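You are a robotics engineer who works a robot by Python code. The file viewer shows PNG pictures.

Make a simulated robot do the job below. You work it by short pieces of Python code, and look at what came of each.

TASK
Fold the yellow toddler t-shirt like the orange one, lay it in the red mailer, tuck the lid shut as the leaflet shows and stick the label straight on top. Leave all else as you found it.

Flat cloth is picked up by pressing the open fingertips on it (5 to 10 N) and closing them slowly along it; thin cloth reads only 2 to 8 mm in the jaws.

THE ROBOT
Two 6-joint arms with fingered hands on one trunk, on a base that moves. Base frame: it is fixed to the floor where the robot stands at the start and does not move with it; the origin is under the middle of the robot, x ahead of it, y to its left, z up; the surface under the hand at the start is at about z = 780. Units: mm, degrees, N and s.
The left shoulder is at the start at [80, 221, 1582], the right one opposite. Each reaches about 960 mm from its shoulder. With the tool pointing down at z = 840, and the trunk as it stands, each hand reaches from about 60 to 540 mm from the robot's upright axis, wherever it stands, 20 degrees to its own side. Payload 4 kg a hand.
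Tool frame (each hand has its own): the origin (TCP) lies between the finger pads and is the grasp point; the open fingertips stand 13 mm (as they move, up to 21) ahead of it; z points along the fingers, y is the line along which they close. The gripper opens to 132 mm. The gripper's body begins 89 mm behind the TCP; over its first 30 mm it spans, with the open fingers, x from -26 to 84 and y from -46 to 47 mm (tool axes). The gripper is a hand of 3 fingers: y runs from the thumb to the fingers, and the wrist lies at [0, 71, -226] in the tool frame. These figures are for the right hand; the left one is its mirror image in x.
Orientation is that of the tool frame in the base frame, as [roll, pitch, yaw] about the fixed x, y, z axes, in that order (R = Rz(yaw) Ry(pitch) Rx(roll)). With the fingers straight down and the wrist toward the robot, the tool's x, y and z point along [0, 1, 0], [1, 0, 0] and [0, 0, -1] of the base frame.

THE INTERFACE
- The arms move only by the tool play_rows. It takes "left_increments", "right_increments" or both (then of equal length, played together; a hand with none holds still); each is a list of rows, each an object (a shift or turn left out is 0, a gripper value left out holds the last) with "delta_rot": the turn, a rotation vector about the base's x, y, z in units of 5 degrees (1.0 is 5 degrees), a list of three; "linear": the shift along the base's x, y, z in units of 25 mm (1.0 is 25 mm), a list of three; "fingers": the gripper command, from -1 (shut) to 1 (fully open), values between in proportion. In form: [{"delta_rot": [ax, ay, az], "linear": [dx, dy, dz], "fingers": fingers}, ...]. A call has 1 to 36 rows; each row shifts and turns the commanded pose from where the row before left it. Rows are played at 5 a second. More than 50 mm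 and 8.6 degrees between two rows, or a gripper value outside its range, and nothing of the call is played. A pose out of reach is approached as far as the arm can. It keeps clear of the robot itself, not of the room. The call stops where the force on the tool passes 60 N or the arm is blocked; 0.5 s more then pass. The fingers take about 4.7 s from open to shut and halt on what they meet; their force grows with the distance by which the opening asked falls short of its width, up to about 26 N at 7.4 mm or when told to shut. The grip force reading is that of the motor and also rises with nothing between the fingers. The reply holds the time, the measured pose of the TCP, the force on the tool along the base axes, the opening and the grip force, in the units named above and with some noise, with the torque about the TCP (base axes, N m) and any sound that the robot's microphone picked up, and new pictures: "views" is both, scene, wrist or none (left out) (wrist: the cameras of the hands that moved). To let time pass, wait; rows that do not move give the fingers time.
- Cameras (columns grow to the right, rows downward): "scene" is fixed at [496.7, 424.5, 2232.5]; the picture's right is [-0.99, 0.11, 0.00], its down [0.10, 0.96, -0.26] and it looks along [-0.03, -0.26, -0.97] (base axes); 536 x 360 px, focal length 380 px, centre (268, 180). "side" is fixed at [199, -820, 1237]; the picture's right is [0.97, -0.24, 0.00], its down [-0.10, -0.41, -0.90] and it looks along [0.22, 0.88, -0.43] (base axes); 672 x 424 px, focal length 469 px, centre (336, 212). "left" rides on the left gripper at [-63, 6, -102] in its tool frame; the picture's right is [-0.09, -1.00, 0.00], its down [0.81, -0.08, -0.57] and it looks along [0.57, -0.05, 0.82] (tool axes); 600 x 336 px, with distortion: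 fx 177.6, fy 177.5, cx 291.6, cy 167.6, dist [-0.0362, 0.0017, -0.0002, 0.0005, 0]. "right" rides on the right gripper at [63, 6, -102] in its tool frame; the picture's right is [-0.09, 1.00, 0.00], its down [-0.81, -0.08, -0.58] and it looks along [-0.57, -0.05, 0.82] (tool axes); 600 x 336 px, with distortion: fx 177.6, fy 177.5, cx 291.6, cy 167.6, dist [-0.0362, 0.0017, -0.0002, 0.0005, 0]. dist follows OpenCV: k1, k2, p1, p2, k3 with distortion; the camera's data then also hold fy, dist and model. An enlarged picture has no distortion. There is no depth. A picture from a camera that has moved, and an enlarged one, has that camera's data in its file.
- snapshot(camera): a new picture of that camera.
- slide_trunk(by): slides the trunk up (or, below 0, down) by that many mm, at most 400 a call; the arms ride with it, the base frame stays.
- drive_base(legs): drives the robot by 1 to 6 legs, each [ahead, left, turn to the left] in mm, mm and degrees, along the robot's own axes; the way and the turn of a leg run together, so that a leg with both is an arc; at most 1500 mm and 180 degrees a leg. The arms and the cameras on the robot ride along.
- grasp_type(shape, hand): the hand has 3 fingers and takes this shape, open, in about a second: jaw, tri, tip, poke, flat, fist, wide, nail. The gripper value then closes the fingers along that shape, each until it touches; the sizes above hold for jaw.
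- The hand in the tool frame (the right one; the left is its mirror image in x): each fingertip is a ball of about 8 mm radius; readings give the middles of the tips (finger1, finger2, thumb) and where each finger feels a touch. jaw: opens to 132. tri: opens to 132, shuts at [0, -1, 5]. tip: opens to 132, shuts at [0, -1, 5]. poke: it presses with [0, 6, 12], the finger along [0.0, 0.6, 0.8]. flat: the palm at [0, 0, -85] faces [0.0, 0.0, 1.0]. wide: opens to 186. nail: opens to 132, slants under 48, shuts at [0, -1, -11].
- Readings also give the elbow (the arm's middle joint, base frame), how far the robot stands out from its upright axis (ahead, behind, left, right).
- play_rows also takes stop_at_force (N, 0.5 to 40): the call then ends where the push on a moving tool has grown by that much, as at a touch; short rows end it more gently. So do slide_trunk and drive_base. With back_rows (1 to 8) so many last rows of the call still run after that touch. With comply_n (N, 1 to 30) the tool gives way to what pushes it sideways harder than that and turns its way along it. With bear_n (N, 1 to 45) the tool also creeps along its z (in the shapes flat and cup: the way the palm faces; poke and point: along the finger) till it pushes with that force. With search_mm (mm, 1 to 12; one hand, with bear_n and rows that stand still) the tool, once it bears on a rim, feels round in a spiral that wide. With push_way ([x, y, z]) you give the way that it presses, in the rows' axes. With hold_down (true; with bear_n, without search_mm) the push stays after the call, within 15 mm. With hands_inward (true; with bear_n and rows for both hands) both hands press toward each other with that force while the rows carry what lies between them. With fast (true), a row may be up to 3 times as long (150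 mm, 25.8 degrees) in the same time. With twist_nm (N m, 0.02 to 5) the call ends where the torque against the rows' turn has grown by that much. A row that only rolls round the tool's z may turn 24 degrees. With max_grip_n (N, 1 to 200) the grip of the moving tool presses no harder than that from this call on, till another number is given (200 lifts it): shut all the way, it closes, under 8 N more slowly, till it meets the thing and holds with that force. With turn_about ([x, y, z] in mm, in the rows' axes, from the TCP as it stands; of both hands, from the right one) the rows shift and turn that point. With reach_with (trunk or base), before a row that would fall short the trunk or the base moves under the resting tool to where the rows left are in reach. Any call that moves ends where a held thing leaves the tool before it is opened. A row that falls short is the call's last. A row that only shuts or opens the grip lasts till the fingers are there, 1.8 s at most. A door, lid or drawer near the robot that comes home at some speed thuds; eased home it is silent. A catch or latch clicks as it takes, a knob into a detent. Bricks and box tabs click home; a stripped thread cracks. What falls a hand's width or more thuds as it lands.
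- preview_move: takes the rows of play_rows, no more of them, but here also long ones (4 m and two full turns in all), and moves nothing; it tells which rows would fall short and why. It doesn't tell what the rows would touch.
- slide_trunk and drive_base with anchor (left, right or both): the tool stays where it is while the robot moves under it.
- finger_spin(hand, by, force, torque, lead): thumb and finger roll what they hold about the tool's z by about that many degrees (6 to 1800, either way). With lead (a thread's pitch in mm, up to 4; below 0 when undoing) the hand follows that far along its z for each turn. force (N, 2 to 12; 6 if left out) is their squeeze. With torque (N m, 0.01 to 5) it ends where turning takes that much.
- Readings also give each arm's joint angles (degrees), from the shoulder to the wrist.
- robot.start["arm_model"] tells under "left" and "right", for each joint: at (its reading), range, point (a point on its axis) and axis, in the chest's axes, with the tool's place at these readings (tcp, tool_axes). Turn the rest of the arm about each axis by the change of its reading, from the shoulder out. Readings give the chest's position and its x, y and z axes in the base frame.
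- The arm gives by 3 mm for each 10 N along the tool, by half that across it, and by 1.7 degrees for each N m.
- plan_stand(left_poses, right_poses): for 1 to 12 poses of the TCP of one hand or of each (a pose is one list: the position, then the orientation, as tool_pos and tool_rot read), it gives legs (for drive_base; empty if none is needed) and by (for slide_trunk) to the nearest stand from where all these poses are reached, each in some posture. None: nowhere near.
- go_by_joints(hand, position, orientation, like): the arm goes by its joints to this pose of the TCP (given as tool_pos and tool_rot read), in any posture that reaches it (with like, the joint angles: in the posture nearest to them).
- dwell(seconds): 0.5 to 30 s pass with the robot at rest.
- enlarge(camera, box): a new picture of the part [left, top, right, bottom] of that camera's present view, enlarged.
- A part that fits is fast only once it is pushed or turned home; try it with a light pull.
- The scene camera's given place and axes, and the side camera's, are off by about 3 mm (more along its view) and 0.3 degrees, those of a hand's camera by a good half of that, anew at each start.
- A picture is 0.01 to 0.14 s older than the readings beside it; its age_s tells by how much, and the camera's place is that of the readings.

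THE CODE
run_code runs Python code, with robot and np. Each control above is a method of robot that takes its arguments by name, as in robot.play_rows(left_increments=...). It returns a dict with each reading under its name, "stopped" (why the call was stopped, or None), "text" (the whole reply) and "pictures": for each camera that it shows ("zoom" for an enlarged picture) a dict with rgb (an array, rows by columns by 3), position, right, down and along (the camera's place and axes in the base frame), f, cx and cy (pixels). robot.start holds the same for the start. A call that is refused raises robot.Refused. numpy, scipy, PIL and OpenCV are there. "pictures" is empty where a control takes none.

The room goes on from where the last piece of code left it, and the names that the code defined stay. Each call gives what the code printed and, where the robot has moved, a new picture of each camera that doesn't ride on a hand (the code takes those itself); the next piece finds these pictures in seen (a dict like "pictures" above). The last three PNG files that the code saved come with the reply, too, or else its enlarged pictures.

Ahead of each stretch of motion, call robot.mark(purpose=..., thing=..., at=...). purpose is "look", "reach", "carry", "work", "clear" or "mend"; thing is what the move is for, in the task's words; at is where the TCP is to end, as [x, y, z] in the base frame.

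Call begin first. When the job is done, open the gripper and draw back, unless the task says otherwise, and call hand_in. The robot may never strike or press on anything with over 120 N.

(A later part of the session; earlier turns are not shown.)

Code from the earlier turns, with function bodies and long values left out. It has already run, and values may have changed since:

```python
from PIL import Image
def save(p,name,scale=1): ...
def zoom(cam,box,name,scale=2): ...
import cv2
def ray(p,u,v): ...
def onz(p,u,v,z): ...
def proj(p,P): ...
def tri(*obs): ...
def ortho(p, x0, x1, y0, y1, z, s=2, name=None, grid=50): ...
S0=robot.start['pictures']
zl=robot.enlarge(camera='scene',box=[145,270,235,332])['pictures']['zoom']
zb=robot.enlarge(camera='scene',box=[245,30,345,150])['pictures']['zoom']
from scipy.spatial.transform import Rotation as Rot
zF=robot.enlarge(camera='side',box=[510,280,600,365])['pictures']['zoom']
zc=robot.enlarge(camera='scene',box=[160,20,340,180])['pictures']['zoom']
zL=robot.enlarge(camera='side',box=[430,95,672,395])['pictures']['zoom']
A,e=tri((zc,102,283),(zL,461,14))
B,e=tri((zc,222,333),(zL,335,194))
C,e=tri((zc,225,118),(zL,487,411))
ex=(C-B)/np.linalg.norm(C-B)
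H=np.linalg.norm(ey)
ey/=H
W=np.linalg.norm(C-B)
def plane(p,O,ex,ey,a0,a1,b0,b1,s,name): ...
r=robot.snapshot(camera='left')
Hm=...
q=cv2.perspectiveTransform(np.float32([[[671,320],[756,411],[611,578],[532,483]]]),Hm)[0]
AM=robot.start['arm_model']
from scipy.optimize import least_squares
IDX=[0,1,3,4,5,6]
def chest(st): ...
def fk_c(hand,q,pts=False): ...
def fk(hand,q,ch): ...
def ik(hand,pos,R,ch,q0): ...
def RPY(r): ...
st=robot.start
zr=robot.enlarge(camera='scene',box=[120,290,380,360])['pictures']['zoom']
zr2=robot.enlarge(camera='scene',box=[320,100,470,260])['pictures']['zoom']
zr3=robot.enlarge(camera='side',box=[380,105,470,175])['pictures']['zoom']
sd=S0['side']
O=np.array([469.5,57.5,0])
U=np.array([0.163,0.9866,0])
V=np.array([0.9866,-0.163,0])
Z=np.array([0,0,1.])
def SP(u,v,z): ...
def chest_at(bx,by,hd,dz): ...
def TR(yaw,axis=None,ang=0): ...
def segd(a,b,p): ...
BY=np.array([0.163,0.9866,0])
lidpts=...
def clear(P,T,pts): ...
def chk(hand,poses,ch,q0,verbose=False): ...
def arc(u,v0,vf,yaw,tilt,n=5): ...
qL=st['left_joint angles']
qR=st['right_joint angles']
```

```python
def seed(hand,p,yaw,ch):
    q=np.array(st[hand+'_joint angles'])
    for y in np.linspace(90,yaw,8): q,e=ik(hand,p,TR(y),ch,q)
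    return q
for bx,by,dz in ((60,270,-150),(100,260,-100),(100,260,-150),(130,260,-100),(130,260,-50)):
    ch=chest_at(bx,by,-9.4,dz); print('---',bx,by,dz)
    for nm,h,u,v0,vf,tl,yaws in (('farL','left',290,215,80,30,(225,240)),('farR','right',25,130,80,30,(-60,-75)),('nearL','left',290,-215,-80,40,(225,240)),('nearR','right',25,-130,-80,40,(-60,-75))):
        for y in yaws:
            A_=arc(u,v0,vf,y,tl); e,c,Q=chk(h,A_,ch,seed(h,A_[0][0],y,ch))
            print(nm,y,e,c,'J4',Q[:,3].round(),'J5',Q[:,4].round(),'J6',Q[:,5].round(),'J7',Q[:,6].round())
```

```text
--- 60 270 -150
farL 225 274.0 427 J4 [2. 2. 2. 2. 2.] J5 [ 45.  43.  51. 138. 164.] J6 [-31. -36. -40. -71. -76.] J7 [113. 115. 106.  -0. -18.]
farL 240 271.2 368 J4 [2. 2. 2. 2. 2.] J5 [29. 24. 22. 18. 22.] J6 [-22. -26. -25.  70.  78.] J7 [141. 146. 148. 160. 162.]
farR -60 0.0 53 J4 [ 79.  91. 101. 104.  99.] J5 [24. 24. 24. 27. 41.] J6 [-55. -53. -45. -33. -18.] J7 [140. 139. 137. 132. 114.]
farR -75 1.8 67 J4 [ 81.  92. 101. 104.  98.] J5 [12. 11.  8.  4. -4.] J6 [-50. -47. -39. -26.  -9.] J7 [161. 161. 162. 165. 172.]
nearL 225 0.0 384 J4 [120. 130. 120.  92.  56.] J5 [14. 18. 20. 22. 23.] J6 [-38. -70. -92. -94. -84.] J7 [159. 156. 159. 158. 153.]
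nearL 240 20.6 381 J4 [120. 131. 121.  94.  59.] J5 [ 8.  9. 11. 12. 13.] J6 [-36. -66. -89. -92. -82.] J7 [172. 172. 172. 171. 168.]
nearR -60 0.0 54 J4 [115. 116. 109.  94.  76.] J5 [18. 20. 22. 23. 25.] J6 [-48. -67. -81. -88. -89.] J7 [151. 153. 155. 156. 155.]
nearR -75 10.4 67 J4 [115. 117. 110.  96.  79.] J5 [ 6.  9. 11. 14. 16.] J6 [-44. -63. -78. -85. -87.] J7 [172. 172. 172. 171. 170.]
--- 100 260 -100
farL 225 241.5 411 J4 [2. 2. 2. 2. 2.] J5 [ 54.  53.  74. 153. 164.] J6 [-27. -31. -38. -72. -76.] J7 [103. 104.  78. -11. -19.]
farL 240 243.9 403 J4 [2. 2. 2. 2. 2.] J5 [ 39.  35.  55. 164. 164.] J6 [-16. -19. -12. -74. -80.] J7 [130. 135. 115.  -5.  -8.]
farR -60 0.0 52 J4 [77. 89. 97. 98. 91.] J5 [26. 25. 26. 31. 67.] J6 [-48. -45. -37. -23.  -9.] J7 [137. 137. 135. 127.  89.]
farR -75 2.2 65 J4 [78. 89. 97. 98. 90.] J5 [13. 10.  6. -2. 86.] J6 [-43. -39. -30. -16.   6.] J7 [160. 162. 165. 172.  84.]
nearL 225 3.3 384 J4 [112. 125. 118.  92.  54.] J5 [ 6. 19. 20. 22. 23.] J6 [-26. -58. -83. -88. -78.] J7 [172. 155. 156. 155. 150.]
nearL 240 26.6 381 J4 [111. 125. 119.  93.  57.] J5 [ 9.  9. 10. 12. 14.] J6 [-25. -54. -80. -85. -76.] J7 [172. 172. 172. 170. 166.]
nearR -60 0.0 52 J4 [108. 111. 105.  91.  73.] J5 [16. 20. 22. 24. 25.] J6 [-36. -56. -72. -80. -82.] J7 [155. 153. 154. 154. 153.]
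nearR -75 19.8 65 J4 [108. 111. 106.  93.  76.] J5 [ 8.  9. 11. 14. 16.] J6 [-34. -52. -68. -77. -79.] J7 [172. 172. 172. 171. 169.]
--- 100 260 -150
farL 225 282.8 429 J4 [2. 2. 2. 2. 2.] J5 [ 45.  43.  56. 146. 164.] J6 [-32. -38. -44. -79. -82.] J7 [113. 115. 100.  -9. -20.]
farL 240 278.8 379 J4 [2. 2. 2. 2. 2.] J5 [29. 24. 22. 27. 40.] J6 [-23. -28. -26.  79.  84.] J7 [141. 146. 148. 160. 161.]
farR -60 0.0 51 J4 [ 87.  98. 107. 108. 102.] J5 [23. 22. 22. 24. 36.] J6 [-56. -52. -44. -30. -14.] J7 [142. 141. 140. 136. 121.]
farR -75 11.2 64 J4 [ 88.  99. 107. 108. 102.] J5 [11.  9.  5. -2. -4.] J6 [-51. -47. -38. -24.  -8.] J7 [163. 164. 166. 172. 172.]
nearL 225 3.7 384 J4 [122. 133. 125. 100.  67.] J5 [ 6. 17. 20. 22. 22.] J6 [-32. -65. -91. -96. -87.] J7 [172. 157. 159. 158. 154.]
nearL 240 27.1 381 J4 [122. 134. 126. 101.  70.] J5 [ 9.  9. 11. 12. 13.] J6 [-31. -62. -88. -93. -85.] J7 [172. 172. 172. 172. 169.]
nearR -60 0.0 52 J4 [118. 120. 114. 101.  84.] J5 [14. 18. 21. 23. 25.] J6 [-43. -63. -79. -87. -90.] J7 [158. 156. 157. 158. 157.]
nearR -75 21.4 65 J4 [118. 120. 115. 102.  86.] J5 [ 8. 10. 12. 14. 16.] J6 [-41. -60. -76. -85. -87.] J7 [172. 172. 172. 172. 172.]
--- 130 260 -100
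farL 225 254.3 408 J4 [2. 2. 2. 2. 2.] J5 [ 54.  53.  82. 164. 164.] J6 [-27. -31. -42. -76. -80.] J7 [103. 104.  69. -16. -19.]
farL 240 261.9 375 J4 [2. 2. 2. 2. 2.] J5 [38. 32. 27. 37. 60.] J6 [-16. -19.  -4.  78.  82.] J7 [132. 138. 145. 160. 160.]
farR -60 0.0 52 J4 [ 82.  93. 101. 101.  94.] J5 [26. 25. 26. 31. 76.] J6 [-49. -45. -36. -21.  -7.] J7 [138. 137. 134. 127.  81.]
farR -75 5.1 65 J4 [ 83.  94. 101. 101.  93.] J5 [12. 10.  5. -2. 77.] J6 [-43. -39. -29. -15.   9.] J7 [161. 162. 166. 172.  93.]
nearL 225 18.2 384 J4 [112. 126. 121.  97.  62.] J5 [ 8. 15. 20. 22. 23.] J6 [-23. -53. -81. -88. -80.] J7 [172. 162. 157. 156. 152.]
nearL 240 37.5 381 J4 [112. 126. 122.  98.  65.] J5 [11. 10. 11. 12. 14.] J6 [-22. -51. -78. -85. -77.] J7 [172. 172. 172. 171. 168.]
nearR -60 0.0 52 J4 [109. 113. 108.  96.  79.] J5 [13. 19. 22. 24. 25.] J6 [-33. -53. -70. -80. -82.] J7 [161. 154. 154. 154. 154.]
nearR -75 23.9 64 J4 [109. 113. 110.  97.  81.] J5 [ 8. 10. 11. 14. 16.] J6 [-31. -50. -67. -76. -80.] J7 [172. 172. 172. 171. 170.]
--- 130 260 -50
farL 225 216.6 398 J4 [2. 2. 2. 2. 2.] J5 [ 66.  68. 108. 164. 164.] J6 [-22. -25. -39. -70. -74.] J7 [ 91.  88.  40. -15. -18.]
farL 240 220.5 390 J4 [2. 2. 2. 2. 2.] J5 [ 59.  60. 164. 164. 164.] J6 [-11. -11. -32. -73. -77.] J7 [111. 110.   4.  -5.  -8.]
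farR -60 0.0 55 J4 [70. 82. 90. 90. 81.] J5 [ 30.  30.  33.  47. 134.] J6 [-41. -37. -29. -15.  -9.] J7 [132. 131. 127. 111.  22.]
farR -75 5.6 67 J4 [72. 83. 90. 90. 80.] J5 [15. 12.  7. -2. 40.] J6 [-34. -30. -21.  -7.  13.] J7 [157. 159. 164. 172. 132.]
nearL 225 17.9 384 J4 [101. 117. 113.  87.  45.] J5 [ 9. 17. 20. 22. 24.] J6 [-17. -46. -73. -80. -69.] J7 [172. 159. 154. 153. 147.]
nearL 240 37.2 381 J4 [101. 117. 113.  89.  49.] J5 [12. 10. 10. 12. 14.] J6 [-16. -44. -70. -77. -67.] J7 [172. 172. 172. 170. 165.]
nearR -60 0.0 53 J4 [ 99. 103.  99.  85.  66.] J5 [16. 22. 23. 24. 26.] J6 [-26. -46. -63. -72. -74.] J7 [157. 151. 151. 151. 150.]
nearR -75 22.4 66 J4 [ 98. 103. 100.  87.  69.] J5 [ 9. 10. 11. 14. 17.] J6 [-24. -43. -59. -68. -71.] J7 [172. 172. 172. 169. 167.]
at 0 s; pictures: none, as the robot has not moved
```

```python
_ik=ik
def ik(hand,pos,R,ch,q0):
    q0=np.array(q0,float).copy(); q0[3]=max(q0[3],25)
    q,e=_ik(hand,pos,R,ch,q0)
    return q,e
def arc2(u,v0,vf,yaw,t0,t1,tm,n=5):
    r=v0-vf; out=[]
    for t in np.linspace(0,1,n):
        tl=np.interp(t,[0,.5,1],[t0,tm,t1])
        out.append((SP(u,vf+r*np.cos(np.pi*t),798+0.8*abs(r)*np.sin(np.pi*t)),TR(yaw,U,-tl)))
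    return out
for bx,by,dz in ((160,260,-60),(160,260,-90),(190,260,-30),(190,260,-60),(190,260,0),(160,260,0)):
    ch=chest_at(bx,by,-9.4,dz); print('---',bx,by,dz)
    for nm,h,u,v0,vf,tl,yaws in (('farL','left',285,210,80,(0,45,25),(81,)),('farR','right',25,130,80,(0,45,25),(81,)),('nearL','left',285,-210,-80,(0,-10,0),(81,110)),('nearR','right',25,-130,-80,(0,-10,0),(81,50))):
        for y in yaws:
            A_=arc2(u,v0,vf,y,*tl); e,c,Q=chk(h,A_,ch,st[h+'_joint angles'])
            print(nm,y,e,c,'J2',Q[:,1].round(),'J4',Q[:,3].round(),'J5',Q[:,4].round(),'J6',Q[:,5].round())
```

```text
--- 160 260 -60
farL 81 13.9 371 J2 [ 41.  12. -10. -28. -32.] J4 [ 12.  74. 104. 111.  97.] J5 [ 6.  6.  5.  3. -3.] J6 [ -92. -114. -109.  -88.  -62.]
farR 81 0.0 93 J2 [ 19.   5.  -8. -18. -22.] J4 [50. 76. 92. 97. 92.] J5 [ 8.  6.  4.  2. -3.] J6 [-108. -108.  -98.  -84.  -66.]
nearL 81 67.7 361 J2 [-31. -31. -24.  -5.  14.] J4 [100. 113. 111.  86.  52.] J5 [24. 21. 16. 13. 11.] J6 [-102. -115. -115. -115. -115.]
nearL 110 31.7 365 J2 [-34. -34. -23.  -6.   9.] J4 [101. 114. 112.  90.  61.] J5 [32. 31. 29. 28. 26.] J6 [ -92. -107. -115. -115. -113.]
nearR 81 31.3 86 J2 [-21. -21. -18. -10.  -1.] J4 [94. 99. 97. 86. 70.] J5 [17. 17. 15. 14. 14.] J6 [-110. -115. -115. -115. -115.]
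nearR 50 0.0 60 J2 [-24. -24. -19. -11.  -4.] J4 [ 96. 101. 100.  90.  77.] J5 [29. 29. 29. 29. 29.] J6 [-100. -105. -109. -114. -113.]
--- 160 260 -90
farL 81 17.1 371 J2 [ 38.  11. -10. -29. -34.] J4 [ 22.  79. 109. 117. 104.] J5 [ 6.  6.  5.  3. -3.] J6 [-101. -115. -114.  -93.  -66.]
farR 81 0.4 86 J2 [ 17.   4.  -9. -19. -24.] J4 [ 59.  82.  98. 103.  99.] J5 [ 8.  7.  4.  2. -3.] J6 [-115. -113. -103.  -89.  -70.]
nearL 81 88.4 358 J2 [-33. -34. -27.  -9.  14.] J4 [106. 119. 116.  93.  53.] J5 [24. 23. 17. 14. 11.] J6 [-106. -115. -115. -115. -115.]
nearL 110 50.2 358 J2 [-37. -35. -25.  -8.   7.] J4 [108. 120. 118.  96.  67.] J5 [32. 32. 30. 29. 27.] J6 [ -96. -111. -115. -115. -115.]
nearR 81 51.8 89 J2 [-23. -23. -20. -13.  -4.] J4 [101. 105. 104.  92.  77.] J5 [18. 18. 16. 15. 15.] J6 [-114. -115. -115. -115. -115.]
nearR 50 12.1 63 J2 [-26. -25. -20. -13.  -6.] J4 [103. 107. 106.  96.  83.] J5 [30. 30. 29. 30. 30.] J6 [-104. -109. -114. -115. -115.]
--- 190 260 -30
farL 81 14.5 371 J2 [ 38.   9. -14. -30. -31.] J4 [ 12.  74. 103. 107.  91.] J5 [ 7.  6.  5.  3. -5.] J6 [ -88. -110. -103.  -81.  -57.]
farR 81 0.0 99 J2 [ 16.   2. -12. -21. -24.] J4 [48. 75. 90. 94. 87.] J5 [ 8.  6.  4.  2. -3.] J6 [-104. -103.  -93.  -78.  -60.]
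nearL 81 43.9 363 J2 [-31. -32. -24.  -7.  10.] J4 [ 94. 109. 107.  85.  54.] J5 [28. 24. 18. 14. 12.] J6 [ -93. -109. -115. -115. -113.]
nearL 110 8.8 373 J2 [-35. -36. -25.  -8.   7.] J4 [ 96. 110. 109.  89.  58.] J5 [37. 33. 30. 28. 26.] J6 [ -82.  -98. -113. -115. -108.]
nearR 81 7.4 86 J2 [-23. -23. -19. -11.  -3.] J4 [90. 95. 95. 84. 70.] J5 [18. 17. 15. 14. 14.] J6 [-103. -109. -113. -115. -115.]
nearR 50 0.0 61 J2 [-26. -26. -22. -13.  -6.] J4 [92. 97. 97. 87. 74.] J5 [29. 29. 28. 28. 28.] J6 [ -94.  -99. -104. -108. -108.]
--- 190 260 -60
farL 81 0.0 371 J2 [ 35.   8. -14. -32. -34.] J4 [ 24.  80. 108. 113.  98.] J5 [ 7.  7.  5.  3. -4.] J6 [ -98. -115. -108.  -86.  -61.]
farR 81 0.0 91 J2 [ 13.   0. -13. -22. -26.] J4 [ 59.  82.  96. 100.  95.] J5 [ 8.  6.  4.  2. -3.] J6 [-111. -109.  -98.  -83.  -64.]
nearL 81 64.7 360 J2 [-34. -34. -27. -10.   9.] J4 [101. 114. 113.  91.  59.] J5 [28. 25. 19. 15. 12.] J6 [ -96. -113. -115. -115. -115.]
nearL 110 27.2 366 J2 [-37. -38. -26. -10.   4.] J4 [103. 116. 115.  95.  67.] J5 [36. 33. 31. 29. 27.] J6 [ -85. -102. -115. -115. -113.]
nearR 81 28.1 85 J2 [-25. -25. -21. -14.  -6.] J4 [ 97. 102. 101.  90.  76.] J5 [18. 18. 16. 15. 15.] J6 [-108. -113. -115. -115. -115.]
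nearR 50 0.0 60 J2 [-28. -28. -24. -15.  -8.] J4 [ 99. 104. 103.  94.  81.] J5 [30. 29. 29. 29. 29.] J6 [ -98. -103. -108. -113. -113.]
--- 190 260 0
farL 81 32.7 371 J2 [ 36.  10. -13. -29. -28.] J4 [ 12.  67.  97. 101.  83.] J5 [ 7.  6.  5.  3. -5.] J6 [ -85. -104.  -98.  -77.  -52.]
farR 81 0.0 106 J2 [ 22.   4. -10. -19. -21.] J4 [33. 67. 83. 87. 80.] J5 [ 7.  6.  4.  2. -3.] J6 [-95. -98. -88. -73. -54.]
nearL 81 21.5 367 J2 [-28. -31. -22.  -4.  15.] J4 [ 87. 102. 102.  78.  41.] J5 [28. 24. 17. 13. 11.] J6 [ -88. -104. -115. -115. -105.]
nearL 110 0.0 376 J2 [-32. -34. -24.  -6.  11.] J4 [ 88. 104. 104.  83.  47.] J5 [37. 32. 29. 27. 25.] J6 [ -78.  -94. -109. -112. -101.]
nearR 81 0.0 90 J2 [-20. -21. -17.  -9.  -0.] J4 [82. 88. 88. 77. 61.] J5 [18. 17. 15. 14. 13.] J6 [ -98. -104. -108. -112. -109.]
nearR 50 0.0 64 J2 [-24. -24. -20. -11.  -3.] J4 [84. 90. 90. 80. 65.] J5 [29. 29. 27. 27. 27.] J6 [ -90.  -95.  -99. -104. -103.]
--- 160 260 0
farL 81 48.8 371 J2 [ 37.  15.  -9. -25. -26.] J4 [12. 60. 93. 99. 83.] J5 [ 6.  6.  4.  3. -4.] J6 [ -84. -102.  -99.  -78.  -52.]
farR 81 5.7 106 J2 [ 34.   9.  -6. -15. -17.] J4 [12. 60. 79. 84. 77.] J5 [ 7.  6.  4.  2. -3.] J6 [-85. -96. -88. -74. -56.]
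nearL 81 21.7 367 J2 [-26. -27. -18.   1.  23.] J4 [ 86. 101.  99.  73.  28.] J5 [23. 20. 15. 11. 10.] J6 [ -93. -108. -115. -115. -100.]
nearL 110 0.0 376 J2 [-29. -31. -20.  -1.  18.] J4 [ 87. 102. 101.  78.  37.] J5 [32. 30. 27. 26. 24.] J6 [ -84.  -99. -111. -113.  -98.]
nearR 81 0.0 92 J2 [-17. -17. -13.  -4.   5.] J4 [80. 85. 85. 72. 55.] J5 [16. 16. 14. 13. 12.] J6 [-100. -106. -109. -112. -109.]
nearR 50 0.0 64 J2 [-20. -20. -16.  -7.   2.] J4 [82. 88. 87. 76. 59.] J5 [29. 28. 27. 27. 27.] J6 [ -92.  -97. -101. -104. -102.]
at 0 s; pictures: none, as the robot has not moved
```

```python
from scipy.interpolate import CubicSpline, PchipInterpolator
from scipy.spatial.transform import Slerp
for z in (890,900,910,920):
    Pq=[onz(zl,u/2,v/2,z) for u,v in ((760,378),(639,624),(299,449),(423,208))]
    print(z,np.array(Pq)[:,:2].ravel(),np.linalg.norm(Pq[0]-Pq[1]),np.linalg.norm(Pq[1]-Pq[2]))
print('printer',[onz(zl,u/2,v/2,905) for u,v in ((385,102),(700,255),(510,638),(190,470))])
ST=dict(st)
def upd(r):
    global ST
    for k,v in r.items():
        if k not in ('pictures',): ST[k]=v
    return r
def pose(h): return np.array(ST[h+'_tool_pos'],float),RPY(ST[h+'_tool_rot'])
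def fv(w): return float(np.clip(2*w/132-1,-1,1))
def ease(n,a=0.25):
    t=(np.arange(n)+.5)/n; w=np.minimum(1,np.minimum(t,1-t)/a+0.15); return np.cumsum(w)/w.sum()
def path(h,wps,n,start=None,a=0.25,ts=None):
    """wps: list of (pos,R); smooth curve, n poses"""
    p0,R0=start if start is not None else pose(h)
    P=np.array([p0]+[np.array(w[0],float) for w in wps]); Rs=Rot.from_matrix(np.array([R0]+[w[1] for w in wps]))
    if ts is None:
        d=np.linalg.norm(np.diff(P,axis=0),axis=1); ang=np.degrees((Rs[1:]*Rs[:-1].inv()).magnitude())
        s=np.r_[0,np.cumsum(np.sqrt(d**2+(ang*4)**2)+1e-3)]; s/=s[-1]
    else: s=np.array(ts,float)
    t=np.clip(ease(n,a),0,1); f=PchipInterpolator(s,P); sl=Slerp(s,Rs)
    return [(f(x),sl(x).as_matrix()) for x in t]
def rows(h,poses,w=None,start=None):
    p,R=start if start is not None else pose(h); out=[]
    for i,(p1,R1) in enumerate(poses):
        d={'linear':[float(x) for x in (p1-p)/25],'delta_rot':[float(x) for x in np.degrees(Rot.from_matrix(R1@R.T).as_rotvec())/5]}
        if w is not None:
            wi=w[i] if np.ndim(w) else w
            if wi is not None: d['fingers']=fv(wi)
        out.append(d); p,R=p1,R1
    return out
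def show(r,hands=('left','right')):
    print('t',r.get('time_s'),'stopped:',r.get('stopped'))
    for h in hands:
        print(h,ST[h+'_tool_pos'],ST[h+'_tool_rot'],'F',ST[h+'_wrist_force'],'w',ST[h+'_grip_width'],'g',ST[h+'_grasp_force'])
    for l in r['text'].split('\n'):
        k=l.split(':')[0]
        if k not in st: print('  >',l)
def play(L=None,R=None,wl=None,wr=None,preview=False,quiet=False,**kw):
    a={}
    if L is not None: a['left_increments']=rows('left',L,wl)
    if R is not None: a['right_increments']=rows('right',R,wr)
    if preview:
        r=robot.preview_move(**a); print(r['text']); return r
    r=upd(robot.play_rows(**a,**kw))
    if not quiet: show(r)
    return r
def check(h,poses,ch=None,q0=None):
    e,c,Q=chk(h,poses,ch or chest(ST),q0 if q0 is not None else ST[h+'_joint angles'])
    print(h,'err',e,'lidclear',c,'min',Q.min(0).round(),'max',Q.max(0).round(),'maxstep',np.abs(np.diff(Q,axis=0)).max().round() if len(Q)>1 else 0)
    return Q
L=path('left',[([430,230,945],TR(90,[0,1,0],-16))],18)
R=path('right',[([560,-70,950],TR(90,[0,1,0],-4)),([520,-20,940],TR(90,[0,1,0],-8))],18)
check('left',L);check('right',R)
play(L,R,26,26,preview=True)
```

```text
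890 [700.  467.4 738.8 530.7 833.6 472.8 794.9 409.6] 74.21035675457311 111.06982731357228
900 [698.5 467.1 737.  529.9 831.1 472.5 792.7 409.7] 73.65757942306793 110.24249154214911
910 [696.9 466.8 735.2 529.1 828.6 472.1 790.5 409.9] 73.10480209156283 109.41515577072589
920 [695.4 466.5 733.4 528.3 826.1 471.7 788.2 410. ] 72.55202476005749 108.58781999930264
printer [array([801.2, 378.9, 905. ]), array([712.7, 431.3, 905. ]), array([772.5, 529.3, 905. ]), array([861. , 474.7, 905. ])]
left err 20.0 lidclear 256 min [   1.   -5.    0.   75.  -32. -115.  -55.] max [  49.   13.    0.   96.   -1. -113.   -2.] maxstep 5.0
right err 0.0 lidclear 39 min [ -23.   24.    0.   39.    6. -114.    9.] max [  -8.   36.    0.   59.   13. -112.   25.] maxstep 2.0
left hand would fall short: row 4, 5, 6, 7, 8, 10, 12 (row 4: joint 5 at its end (1 is at the shoulder); short by 12.0 mm and 0.0 degrees; no clear posture reaches the last pose from here; it does with the base 100.0 mm ahead and 0.0 to the left; it does with the tool turned by [10.0, -11.0, 3.0] degrees about the base axes; with reach_with the robot looks for a place from which the rows are in reach)
left fingertips at the last pose, as now bent (base frame): [[502.0, 217.0, 961.0], [502.0, 241.0, 961.0], [358.0, 229.0, 921.0]]
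right fingertips at the last pose, as now bent (base frame): [[592.0, -9.0, 946.0], [592.0, -33.0, 946.0], [445.0, -21.0, 927.0]]
at 0 s; pictures: scene, side
```

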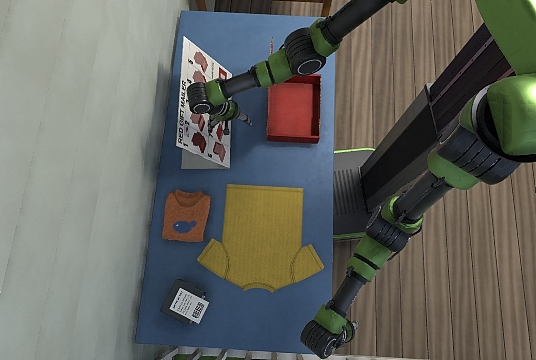

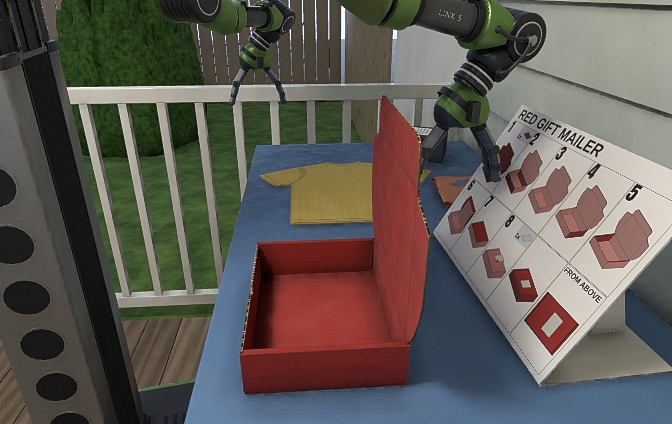

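```python
L=path('left',[([365,420,900],TR(90,[0,1,0],-8)),([420,205,890],TR(90,[0,1,0],-12))],20)
R=path('right',[([560,-70,945],TR(90,[0,1,0],-4)),([520,-20,925],TR(90,[0,1,0],-8))],20)
Q=check('left',L);check('right',R)
r=play(L,R,26,26,preview=True)
if 'fall short' not in r['text']:
    robot.mark(purpose='reach',thing='yellow t-shirt',at=[420,205,890])
    r=play(L,R,26,26)
    print(ST['left_fingertips'],ST['right_fingertips'],ST['chest position'])
```

```text
left err 0.0 lidclear 231 min [  -3.   -3.    0.   74.  -32. -113.  -55.] max [  49.   14.    0.   86.    1. -111.    3.] maxstep 4.0
right err 0.0 lidclear 39 min [ -23.   24.    0.   39.    6. -114.    9.] max [  -8.   36.    0.   56.   13. -109.   24.] maxstep 1.0
every row is in reach
left fingertips at the last pose, as now bent (base frame): [[492.0, 192.0, 902.0], [492.0, 216.0, 902.0], [346.0, 204.0, 871.0]]
right fingertips at the last pose, as now bent (base frame): [[592.0, -9.0, 931.0], [592.0, -33.0, 931.0], [445.0, -21.0, 911.0]]
t 5.2 stopped: None
left [418.7, 203.7, 891.1] [168.0, 0.2, 90.0] F [1.0, -0.2, 0.6] w 27.5 g 0.1
right [518.5, -20.8, 925.4] [172.0, 0.2, 90.0] F [0.2, 0.1, -0.3] w 24.7 g 0.0
  > left joints allow a turn about the tool's z of: [170.0, -160.0]
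  > right joints allow a turn about the tool's z of: [150.0, -200.0]
[[-11.6, 19.5, 4.8], [11.7, 19.9, 5.0], [0.5, -22.0, 4.9]] [[12.3, 20.9, 6.1], [-11.8, 21.1, 5.0], [0.2, -22.1, 3.9]] [3.5, 0.7, 1581.8]
at 5 s; pictures: scene, side
```

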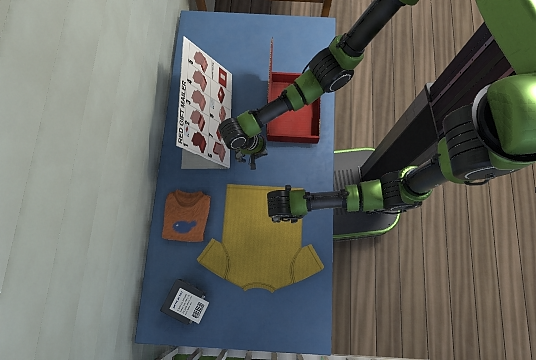

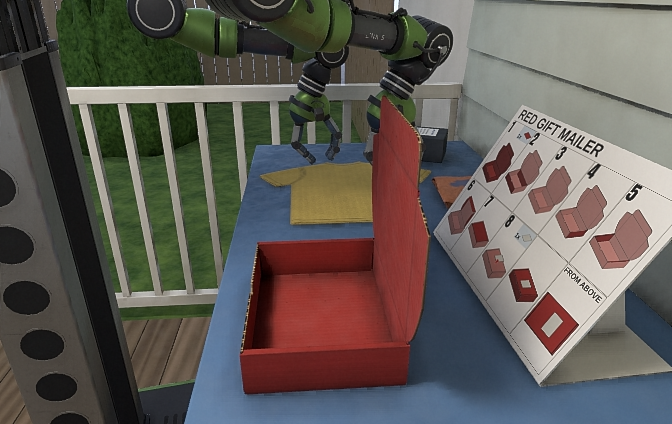

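```python
print(ST['right_elbow'],ST['left_elbow'])
robot.mark(purpose='reach',thing='yellow t-shirt',at=[643,385,890])
r=upd(robot.drive_base(legs=[[176,272,-9.4]])); show(r)
print(ST['robot x, y, heading'],ST['chest position'],ST['right_elbow'],ST['left_elbow'])
```

```text
[249.0, -149.0, 1253.0] [104.0, 220.0, 1206.0]
t 8.2 stopped: None
left [636.1, 387.8, 891.1] [168.0, 0.0, 80.9] F [0.6, 0.2, 0.9] w 27.5 g 0.0
right [698.8, 149.9, 926.1] [172.0, 0.1, 81.0] F [0.0, 0.6, -0.2] w 24.7 g 0.0
[190.7, 252.4, -9.2] [193.8, 251.5, 1581.8] [413.0, 65.0, 1252.0] [328.0, 453.0, 1206.0]
at 8 s; pictures: scene, side
```

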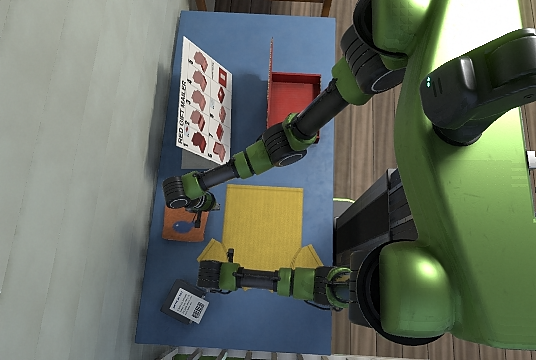

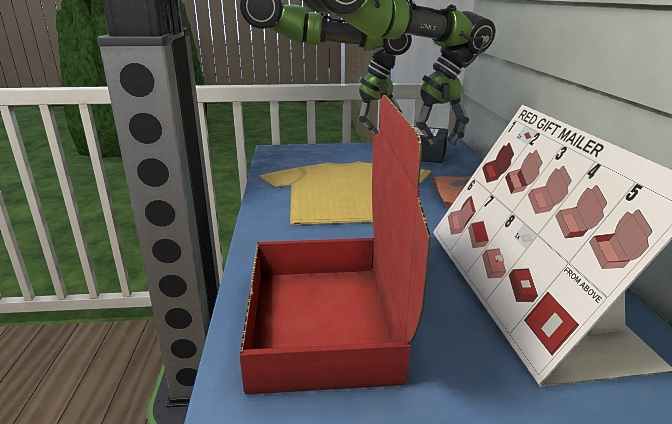

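```python
rl=robot.snapshot(camera='left')['pictures']['left']; save(rl,'a.png',2); PL_label=rl
YW=80.6
robot.mark(purpose='reach',thing='yellow t-shirt',at=[float(x) for x in SP(291,204,808)])
r=upd(robot.slide_trunk(by=-55)); show(r)
L=path('left',[(SP(295,185,828),TR(YW,U,-4)),(SP(291,204,808),TR(YW))],10)
R=path('right',[(SP(30,135,835),TR(YW,U,-2)),(SP(22,126,808),TR(YW))],10)
check('left',L);check('right',R)
r=play(L,R,preview=True)
```

```text
t 9.5 stopped: None
left [635.9, 388.0, 835.8] [168.0, 0.0, 80.9] F [0.8, -0.2, 1.0] w 27.5 g 0.1
right [698.8, 150.3, 871.7] [172.0, 0.1, 81.0] F [0.6, 0.1, -0.1] w 24.7 g 0.1
left err 0.0 lidclear 418 min [  -9.   -1.    0.   33.    2. -112.    3.] max [  -3.   30.    0.   83.    6. -102.    9.] maxstep 10.0
right err 6.0 lidclear 91 min [ -22.   11.    0.   58.    9. -115.   13.] max [ -12.   23.    0.   68.   12. -111.   24.] maxstep 4.0
right hand would fall short: row 4, 6 (row 4: joint 5 at its end (1 is at the shoulder); short by 8.0 mm and 0.0 degrees; another posture of the arm reaches the last pose; with reach_with the robot looks for a place from which the rows are in reach)
left fingertips at the last pose, as now bent (base frame): [[737.0, 296.0, 803.0], [740.0, 320.0, 803.0], [697.0, 315.0, 804.0]]
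right fingertips at the last pose, as now bent (base frame): [[621.0, 67.0, 802.0], [617.0, 43.0, 801.0], [576.0, 62.0, 803.0]]
at 9 s; pictures: scene, side, a.png
```

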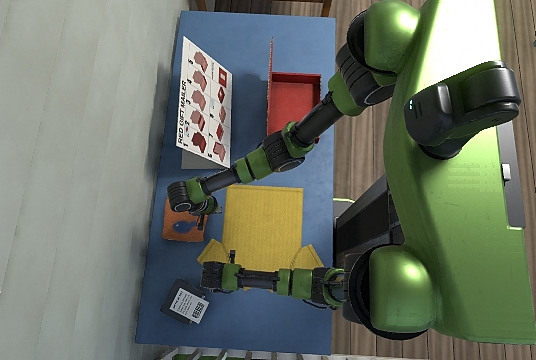

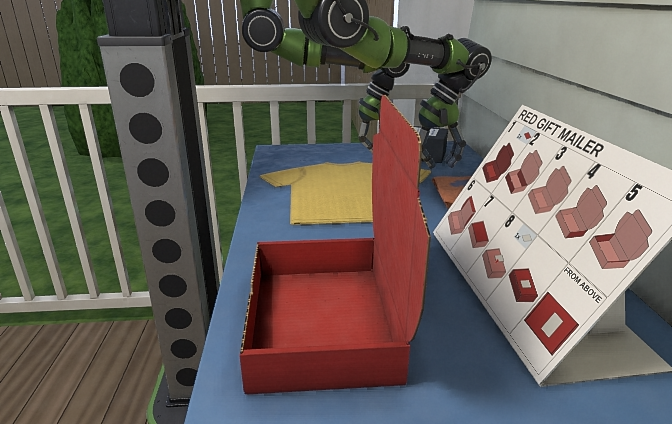

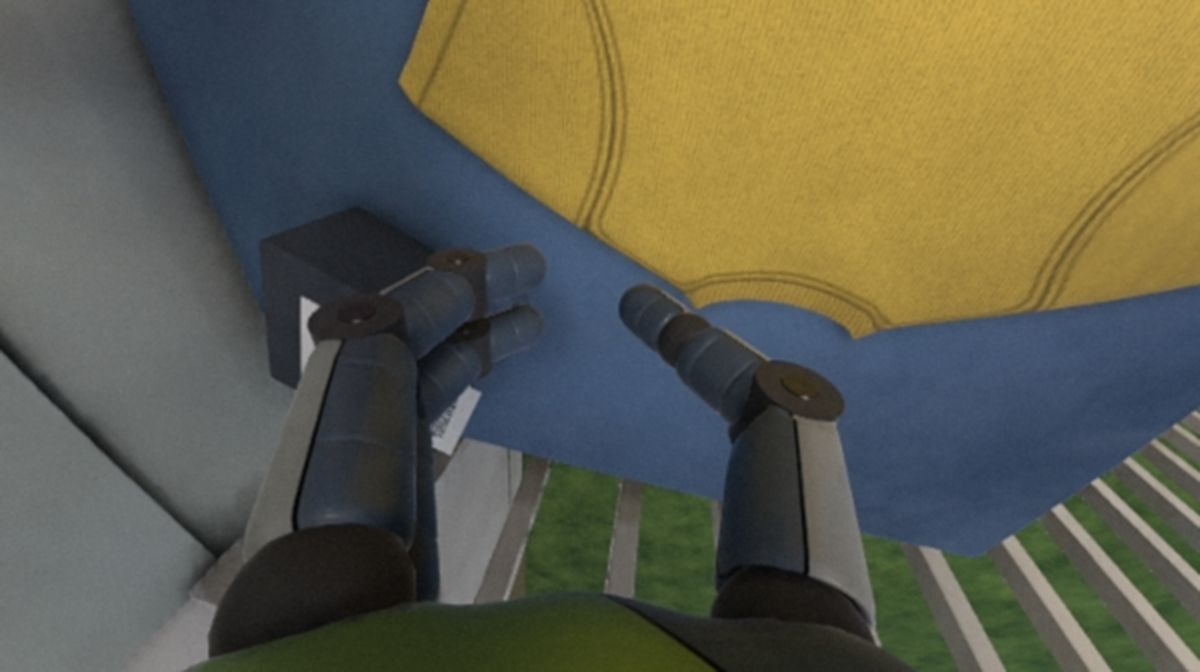

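```python
def tool_pt(p,Tp,TRm,u,v,x):
    o,d=ray(p,u,v); o=TRm.T@(o-Tp); d=TRm.T@d; return o+d*(x-o[0])/d[0]
Tp=np.array([636.1,387.8,891.1]);TRm=RPY([168,0,80.9])
for n,(u,v,x) in dict(ttip=(640,305,0),tDIP=(683,335,-8),tPIP=(797,388,-11),ftip=(525,265,-12),fDIP=(458,259,-20),fPIP=(355,314,-23),fbase=(310,570,-23),tbase=(800,600,-11)).items(): print(n,tool_pt(rl,Tp,TRm,u/2,v/2,x))
L=path('left',[(SP(295,185,828),TR(YW,U,-4)),(SP(291,204,808),TR(YW))],10)
R=path('right',[(SP(30,135,830),TR(YW,U,-6)),(SP(22,126,808),TR(YW))],10)
check('left',L);check('right',R)
r=play(L,R,preview=True)
if 'fall short' not in r['text']:
    r=play(L,R,views='wrist')
    save(r['pictures']['left'],'a.png',2);save(r['pictures']['right'],'b.png',2)
```

```text
ttip [  0.  -20.6   8.2]
tDIP [ -8.  -27.5 -21.2]
tPIP [-11.  -48.3 -44. ]
ftip [-12.   20.7   7.7]
fDIP [-20.   37.2  -9.5]
fPIP [-23.   46.6 -45.1]
fbase [-23.   28.5 -89.1]
tbase [-11.  -27.5 -86.1]
left err 0.0 lidclear 418 min [  -9.   -1.    0.   33.    2. -112.    3.] max [  -3.   30.    0.   83.    6. -102.    9.] maxstep 10.0
right err 0.0 lidclear 91 min [ -22.    9.    0.   59.    9. -114.   13.] max [ -12.   22.    0.   72.   12. -111.   24.] maxstep 5.0
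every row is in reach
left fingertips at the last pose, as now bent (base frame): [[737.0, 296.0, 803.0], [740.0, 320.0, 803.0], [697.0, 315.0, 804.0]]
right fingertips at the last pose, as now bent (base frame): [[621.0, 67.0, 801.0], [617.0, 43.0, 801.0], [576.0, 62.0, 803.0]]
t 12.6 stopped: None
left [719.4, 311.0, 807.6] [179.8, -0.1, 80.6] F [-0.3, 0.1, 0.6] w 27.5 g 0.2
right [597.8, 58.5, 806.6] [180.0, 0.1, 80.6] F [0.4, 0.3, -0.1] w 24.7 g 0.1
  > left joints allow a turn about the tool's z of: [180.0, -160.0]
  > right joints allow a turn about the tool's z of: [160.0, -190.0]
at 13 s; pictures: scene, side, a.png, b.png
```

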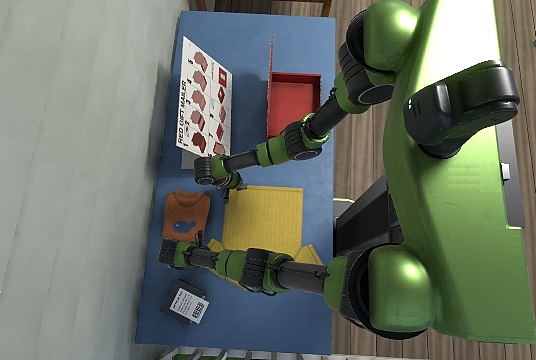

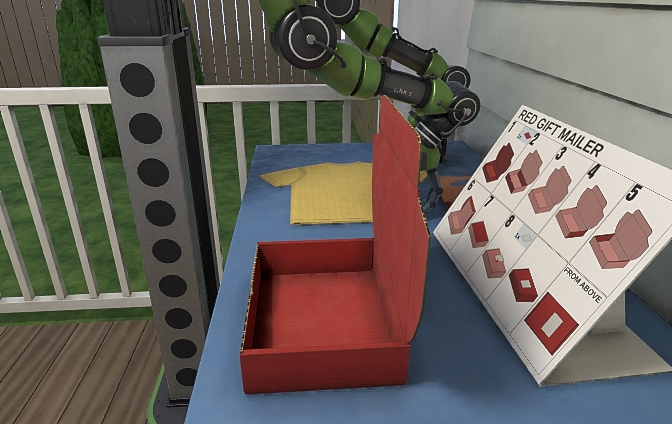

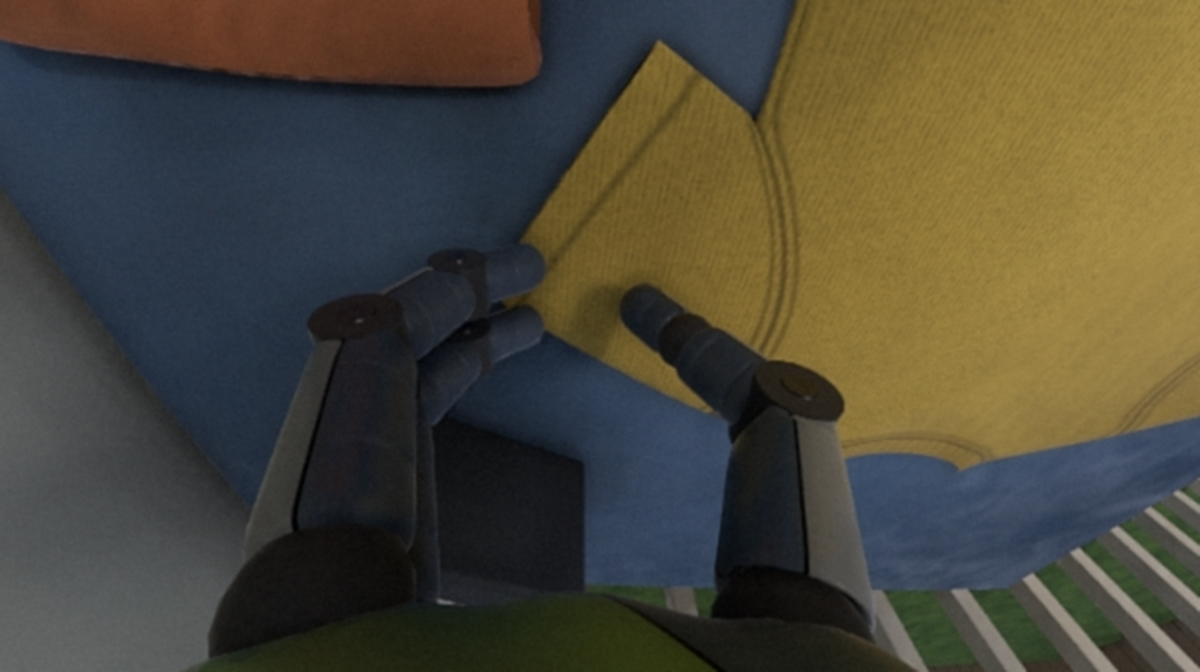

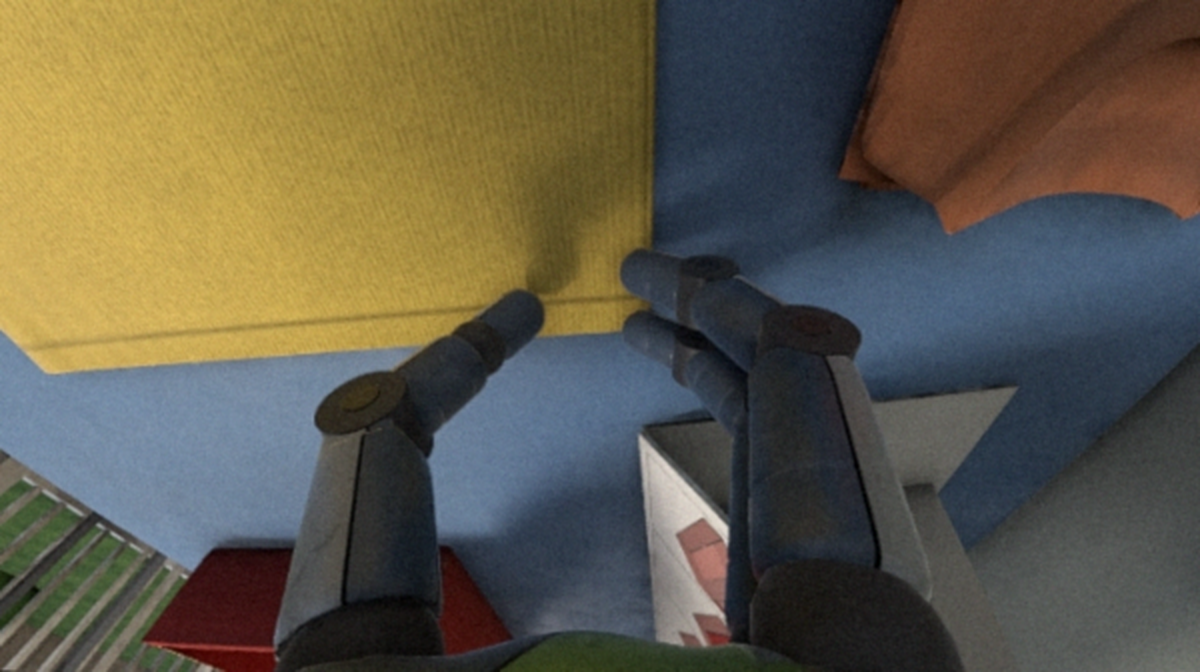

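```python
def UV(P): d=np.array(P)-O; return np.array([d@U,d@V,P[2]])
def tips(h):
    p,R=pose(h); return [p+R@np.array(t) for t in ST[h+'_fingertips']]
pl=r['pictures']['left']; pr=r['pictures']['right']
print('sleeve low corner',UV(onz(pl,659/2,40/2,782)),'armpit',UV(onz(pl,757/2,121/2,782)),'cuff pt',UV(onz(pl,520/2,243/2,782)),'top edge',UV(onz(pl,560/2,340/2,782)))
print('side',UV(onz(pr,653/2,240/2,782)),UV(onz(pr,655/2,20/2,782)),'hem',UV(onz(pr,600/2,333/2,782)),UV(onz(pr,48/2,373/2,782)))
for h in ('left','right'): print(h,[UV(t) for t in tips(h)])
```

```text
sleeve low corner [214.3 190.6 782. ] armpit [231.  155.8 782. ] cuff pt [278.3 230.1 782. ] top edge [321.9 212.7 782. ]
side [ 36.2 153.3 782. ] [ 99.2 153.1 782. ] hem [ -3.7 131.  782. ] [  -2.  -157.8  782. ]
left [array([279.2, 224.7, 802.8]), array([302.5, 225.2, 802.7]), array([291.4, 183.2, 802.6])]
right [array([ 34.2, 147.3, 800.5]), array([ 10.1, 147.5, 801.6]), array([ 22.1, 104.3, 802.7])]
at 13 s; pictures: none, as the robot has not moved
```

```python
robot.mark(purpose='reach',thing='yellow t-shirt',at=[float(x) for x in SP(291,205,795)])
pL,RL=pose('left');pR,RR=pose('right')
L=path('left',[(SP(291,205,799),TR(YW))],3); R=path('right',[(SP(22,128,799),TR(YW))],3)
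r=play(L,R,quiet=True)
z3=[{'linear':[0,0,0]}]*5
r=upd(robot.play_rows(left_increments=z3,right_increments=z3,bear_n=7,views='wrist')); show(r)
print(ST['left_fingertips'],ST['right_fingertips'])
save(r['pictures']['left'],'a.png',2);save(r['pictures']['right'],'b.png',2)
```

```text
t 16.1 stopped: None
left [719.2, 311.1, 796.3] [-179.6, -0.1, 80.6] F [-1.4, 1.9, 10.0] w 24.1 g 0.1
right [600.1, 58.5, 795.7] [179.9, 0.1, 80.6] F [-0.2, -0.3, 7.7] w 26.2 g 0.1
  > left_mean force: [-0.61, 1.37, 6.29]
  > right_mean force: [-0.07, -0.08, 4.63]
  > left joints allow a turn about the tool's z of: [180.0, -160.0]
  > right joints allow a turn about the tool's z of: [160.0, -190.0]
[[-11.6, 19.5, 4.8], [12.2, 21.3, 5.1], [-0.1, -21.9, 5.2]] [[12.1, 21.1, 4.7], [-12.5, 21.1, 4.8], [0.2, -22.1, 3.9]]
at 16 s; pictures: scene, side, a.png, b.png
```

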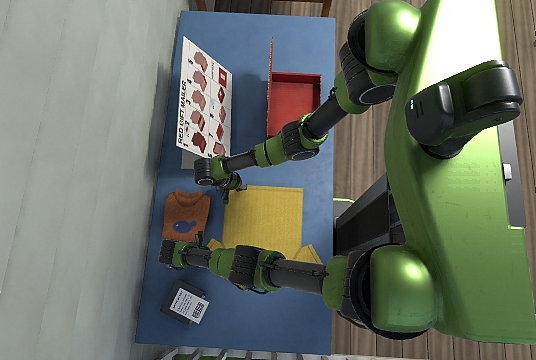

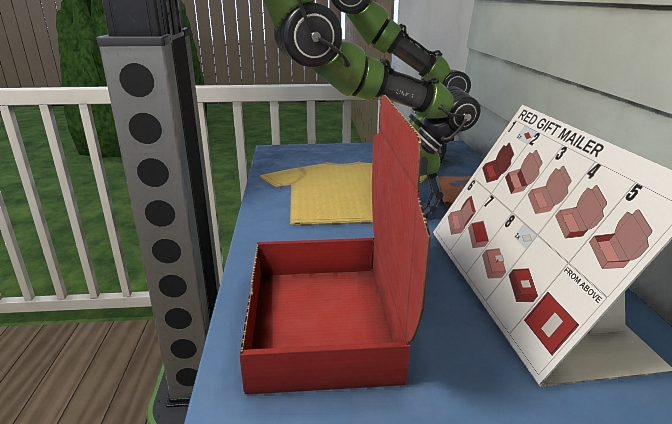

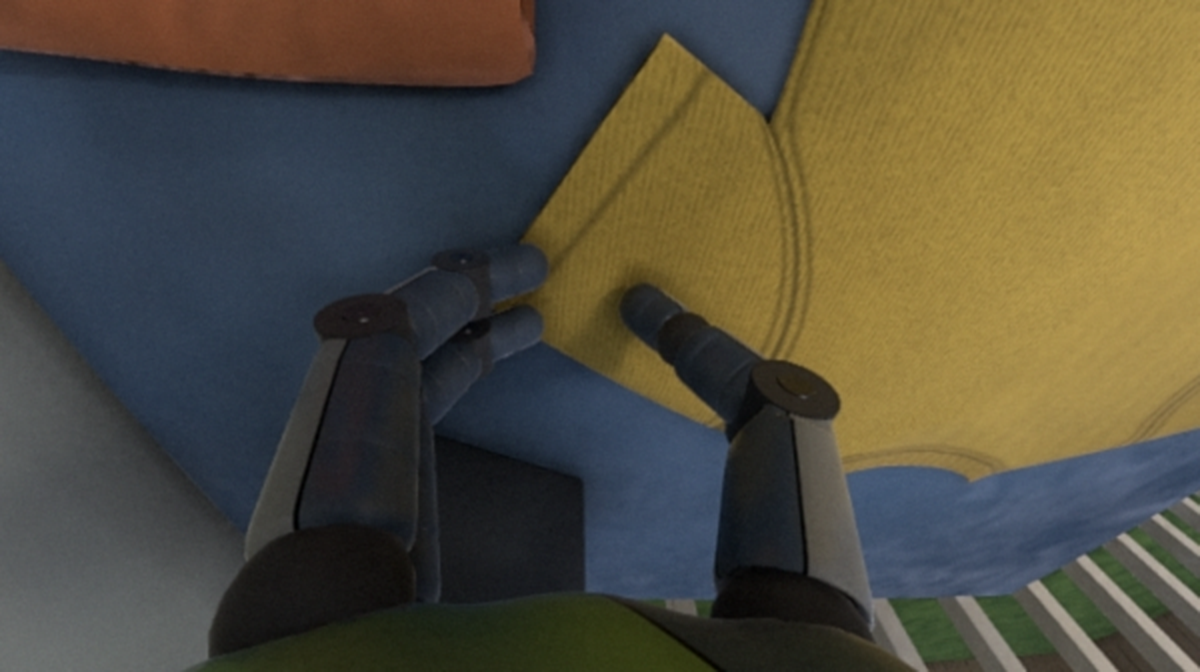

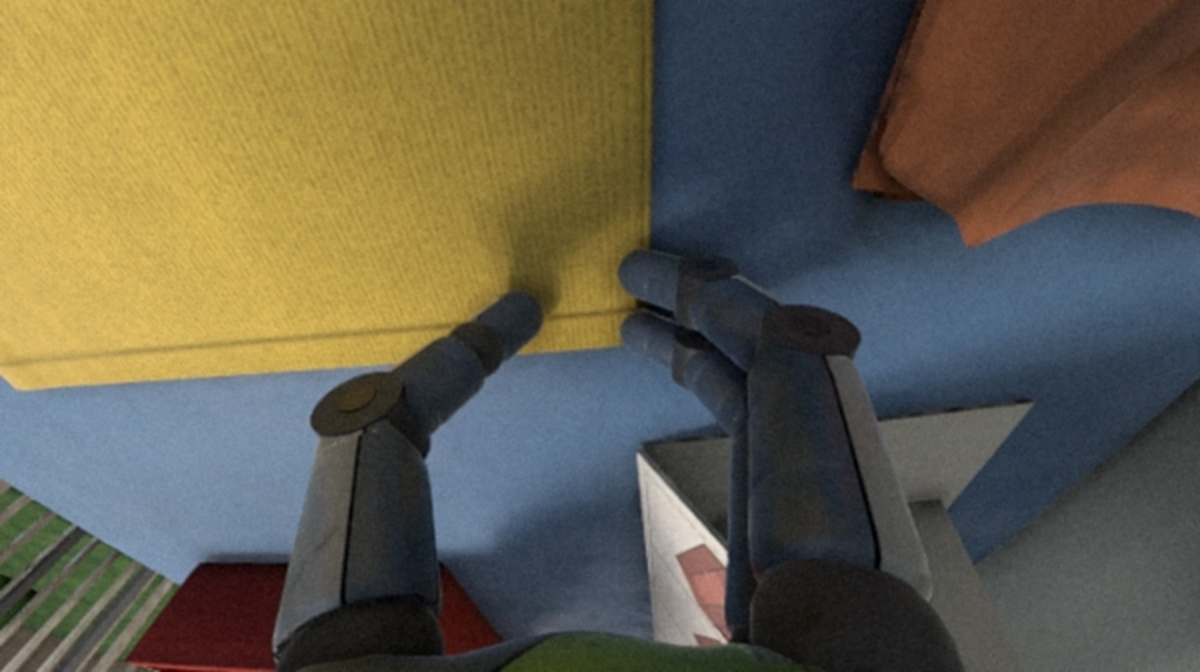

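```python
def pinch_rows(w0,shift,n=8,tail=3):
    out=[{'linear':[float(x) for x in np.array(shift)/n/25],'fingers':fv(w0*(1-(i+1)/n))} for i in range(n)]
    return out+[{'linear':[0,0,0],'fingers':-1}]*tail
def wr(r,s=2):
    for h,n in (('left','a.png'),('right','b.png')):
        if h in r['pictures']: save(r['pictures'][h],n,s)
r=upd(robot.play_rows(left_increments=pinch_rows(26,-11*V),right_increments=pinch_rows(26,-11*V),bear_n=7,views='wrist')); show(r); wr(r)
print(ST['left_fingertips'],ST['right_fingertips'])
```

```text
t 19.0 stopped: None
left [708.1, 312.7, 792.6] [-179.8, 0.0, 80.6] F [1.7, -1.1, 6.4] w 4.2 g 26.3
right [590.3, 60.6, 792.8] [179.7, 0.1, 80.6] F [2.7, -0.3, 7.4] w 9.2 g 26.5
  > left_mean force: [1.79, -0.99, 6.36]
  > right_mean force: [2.66, -0.24, 7.77]
  > left joints allow a turn about the tool's z of: [180.0, -160.0]
  > right joints allow a turn about the tool's z of: [160.0, -190.0]
[[-11.2, 3.2, 2.3], [12.2, 3.8, 2.0], [0.2, -1.0, -0.9]] [[11.7, 5.7, 2.0], [-11.7, 7.7, 3.0], [0.6, -4.5, 0.2]]
at 19 s; pictures: scene, side, a.png, b.png
```

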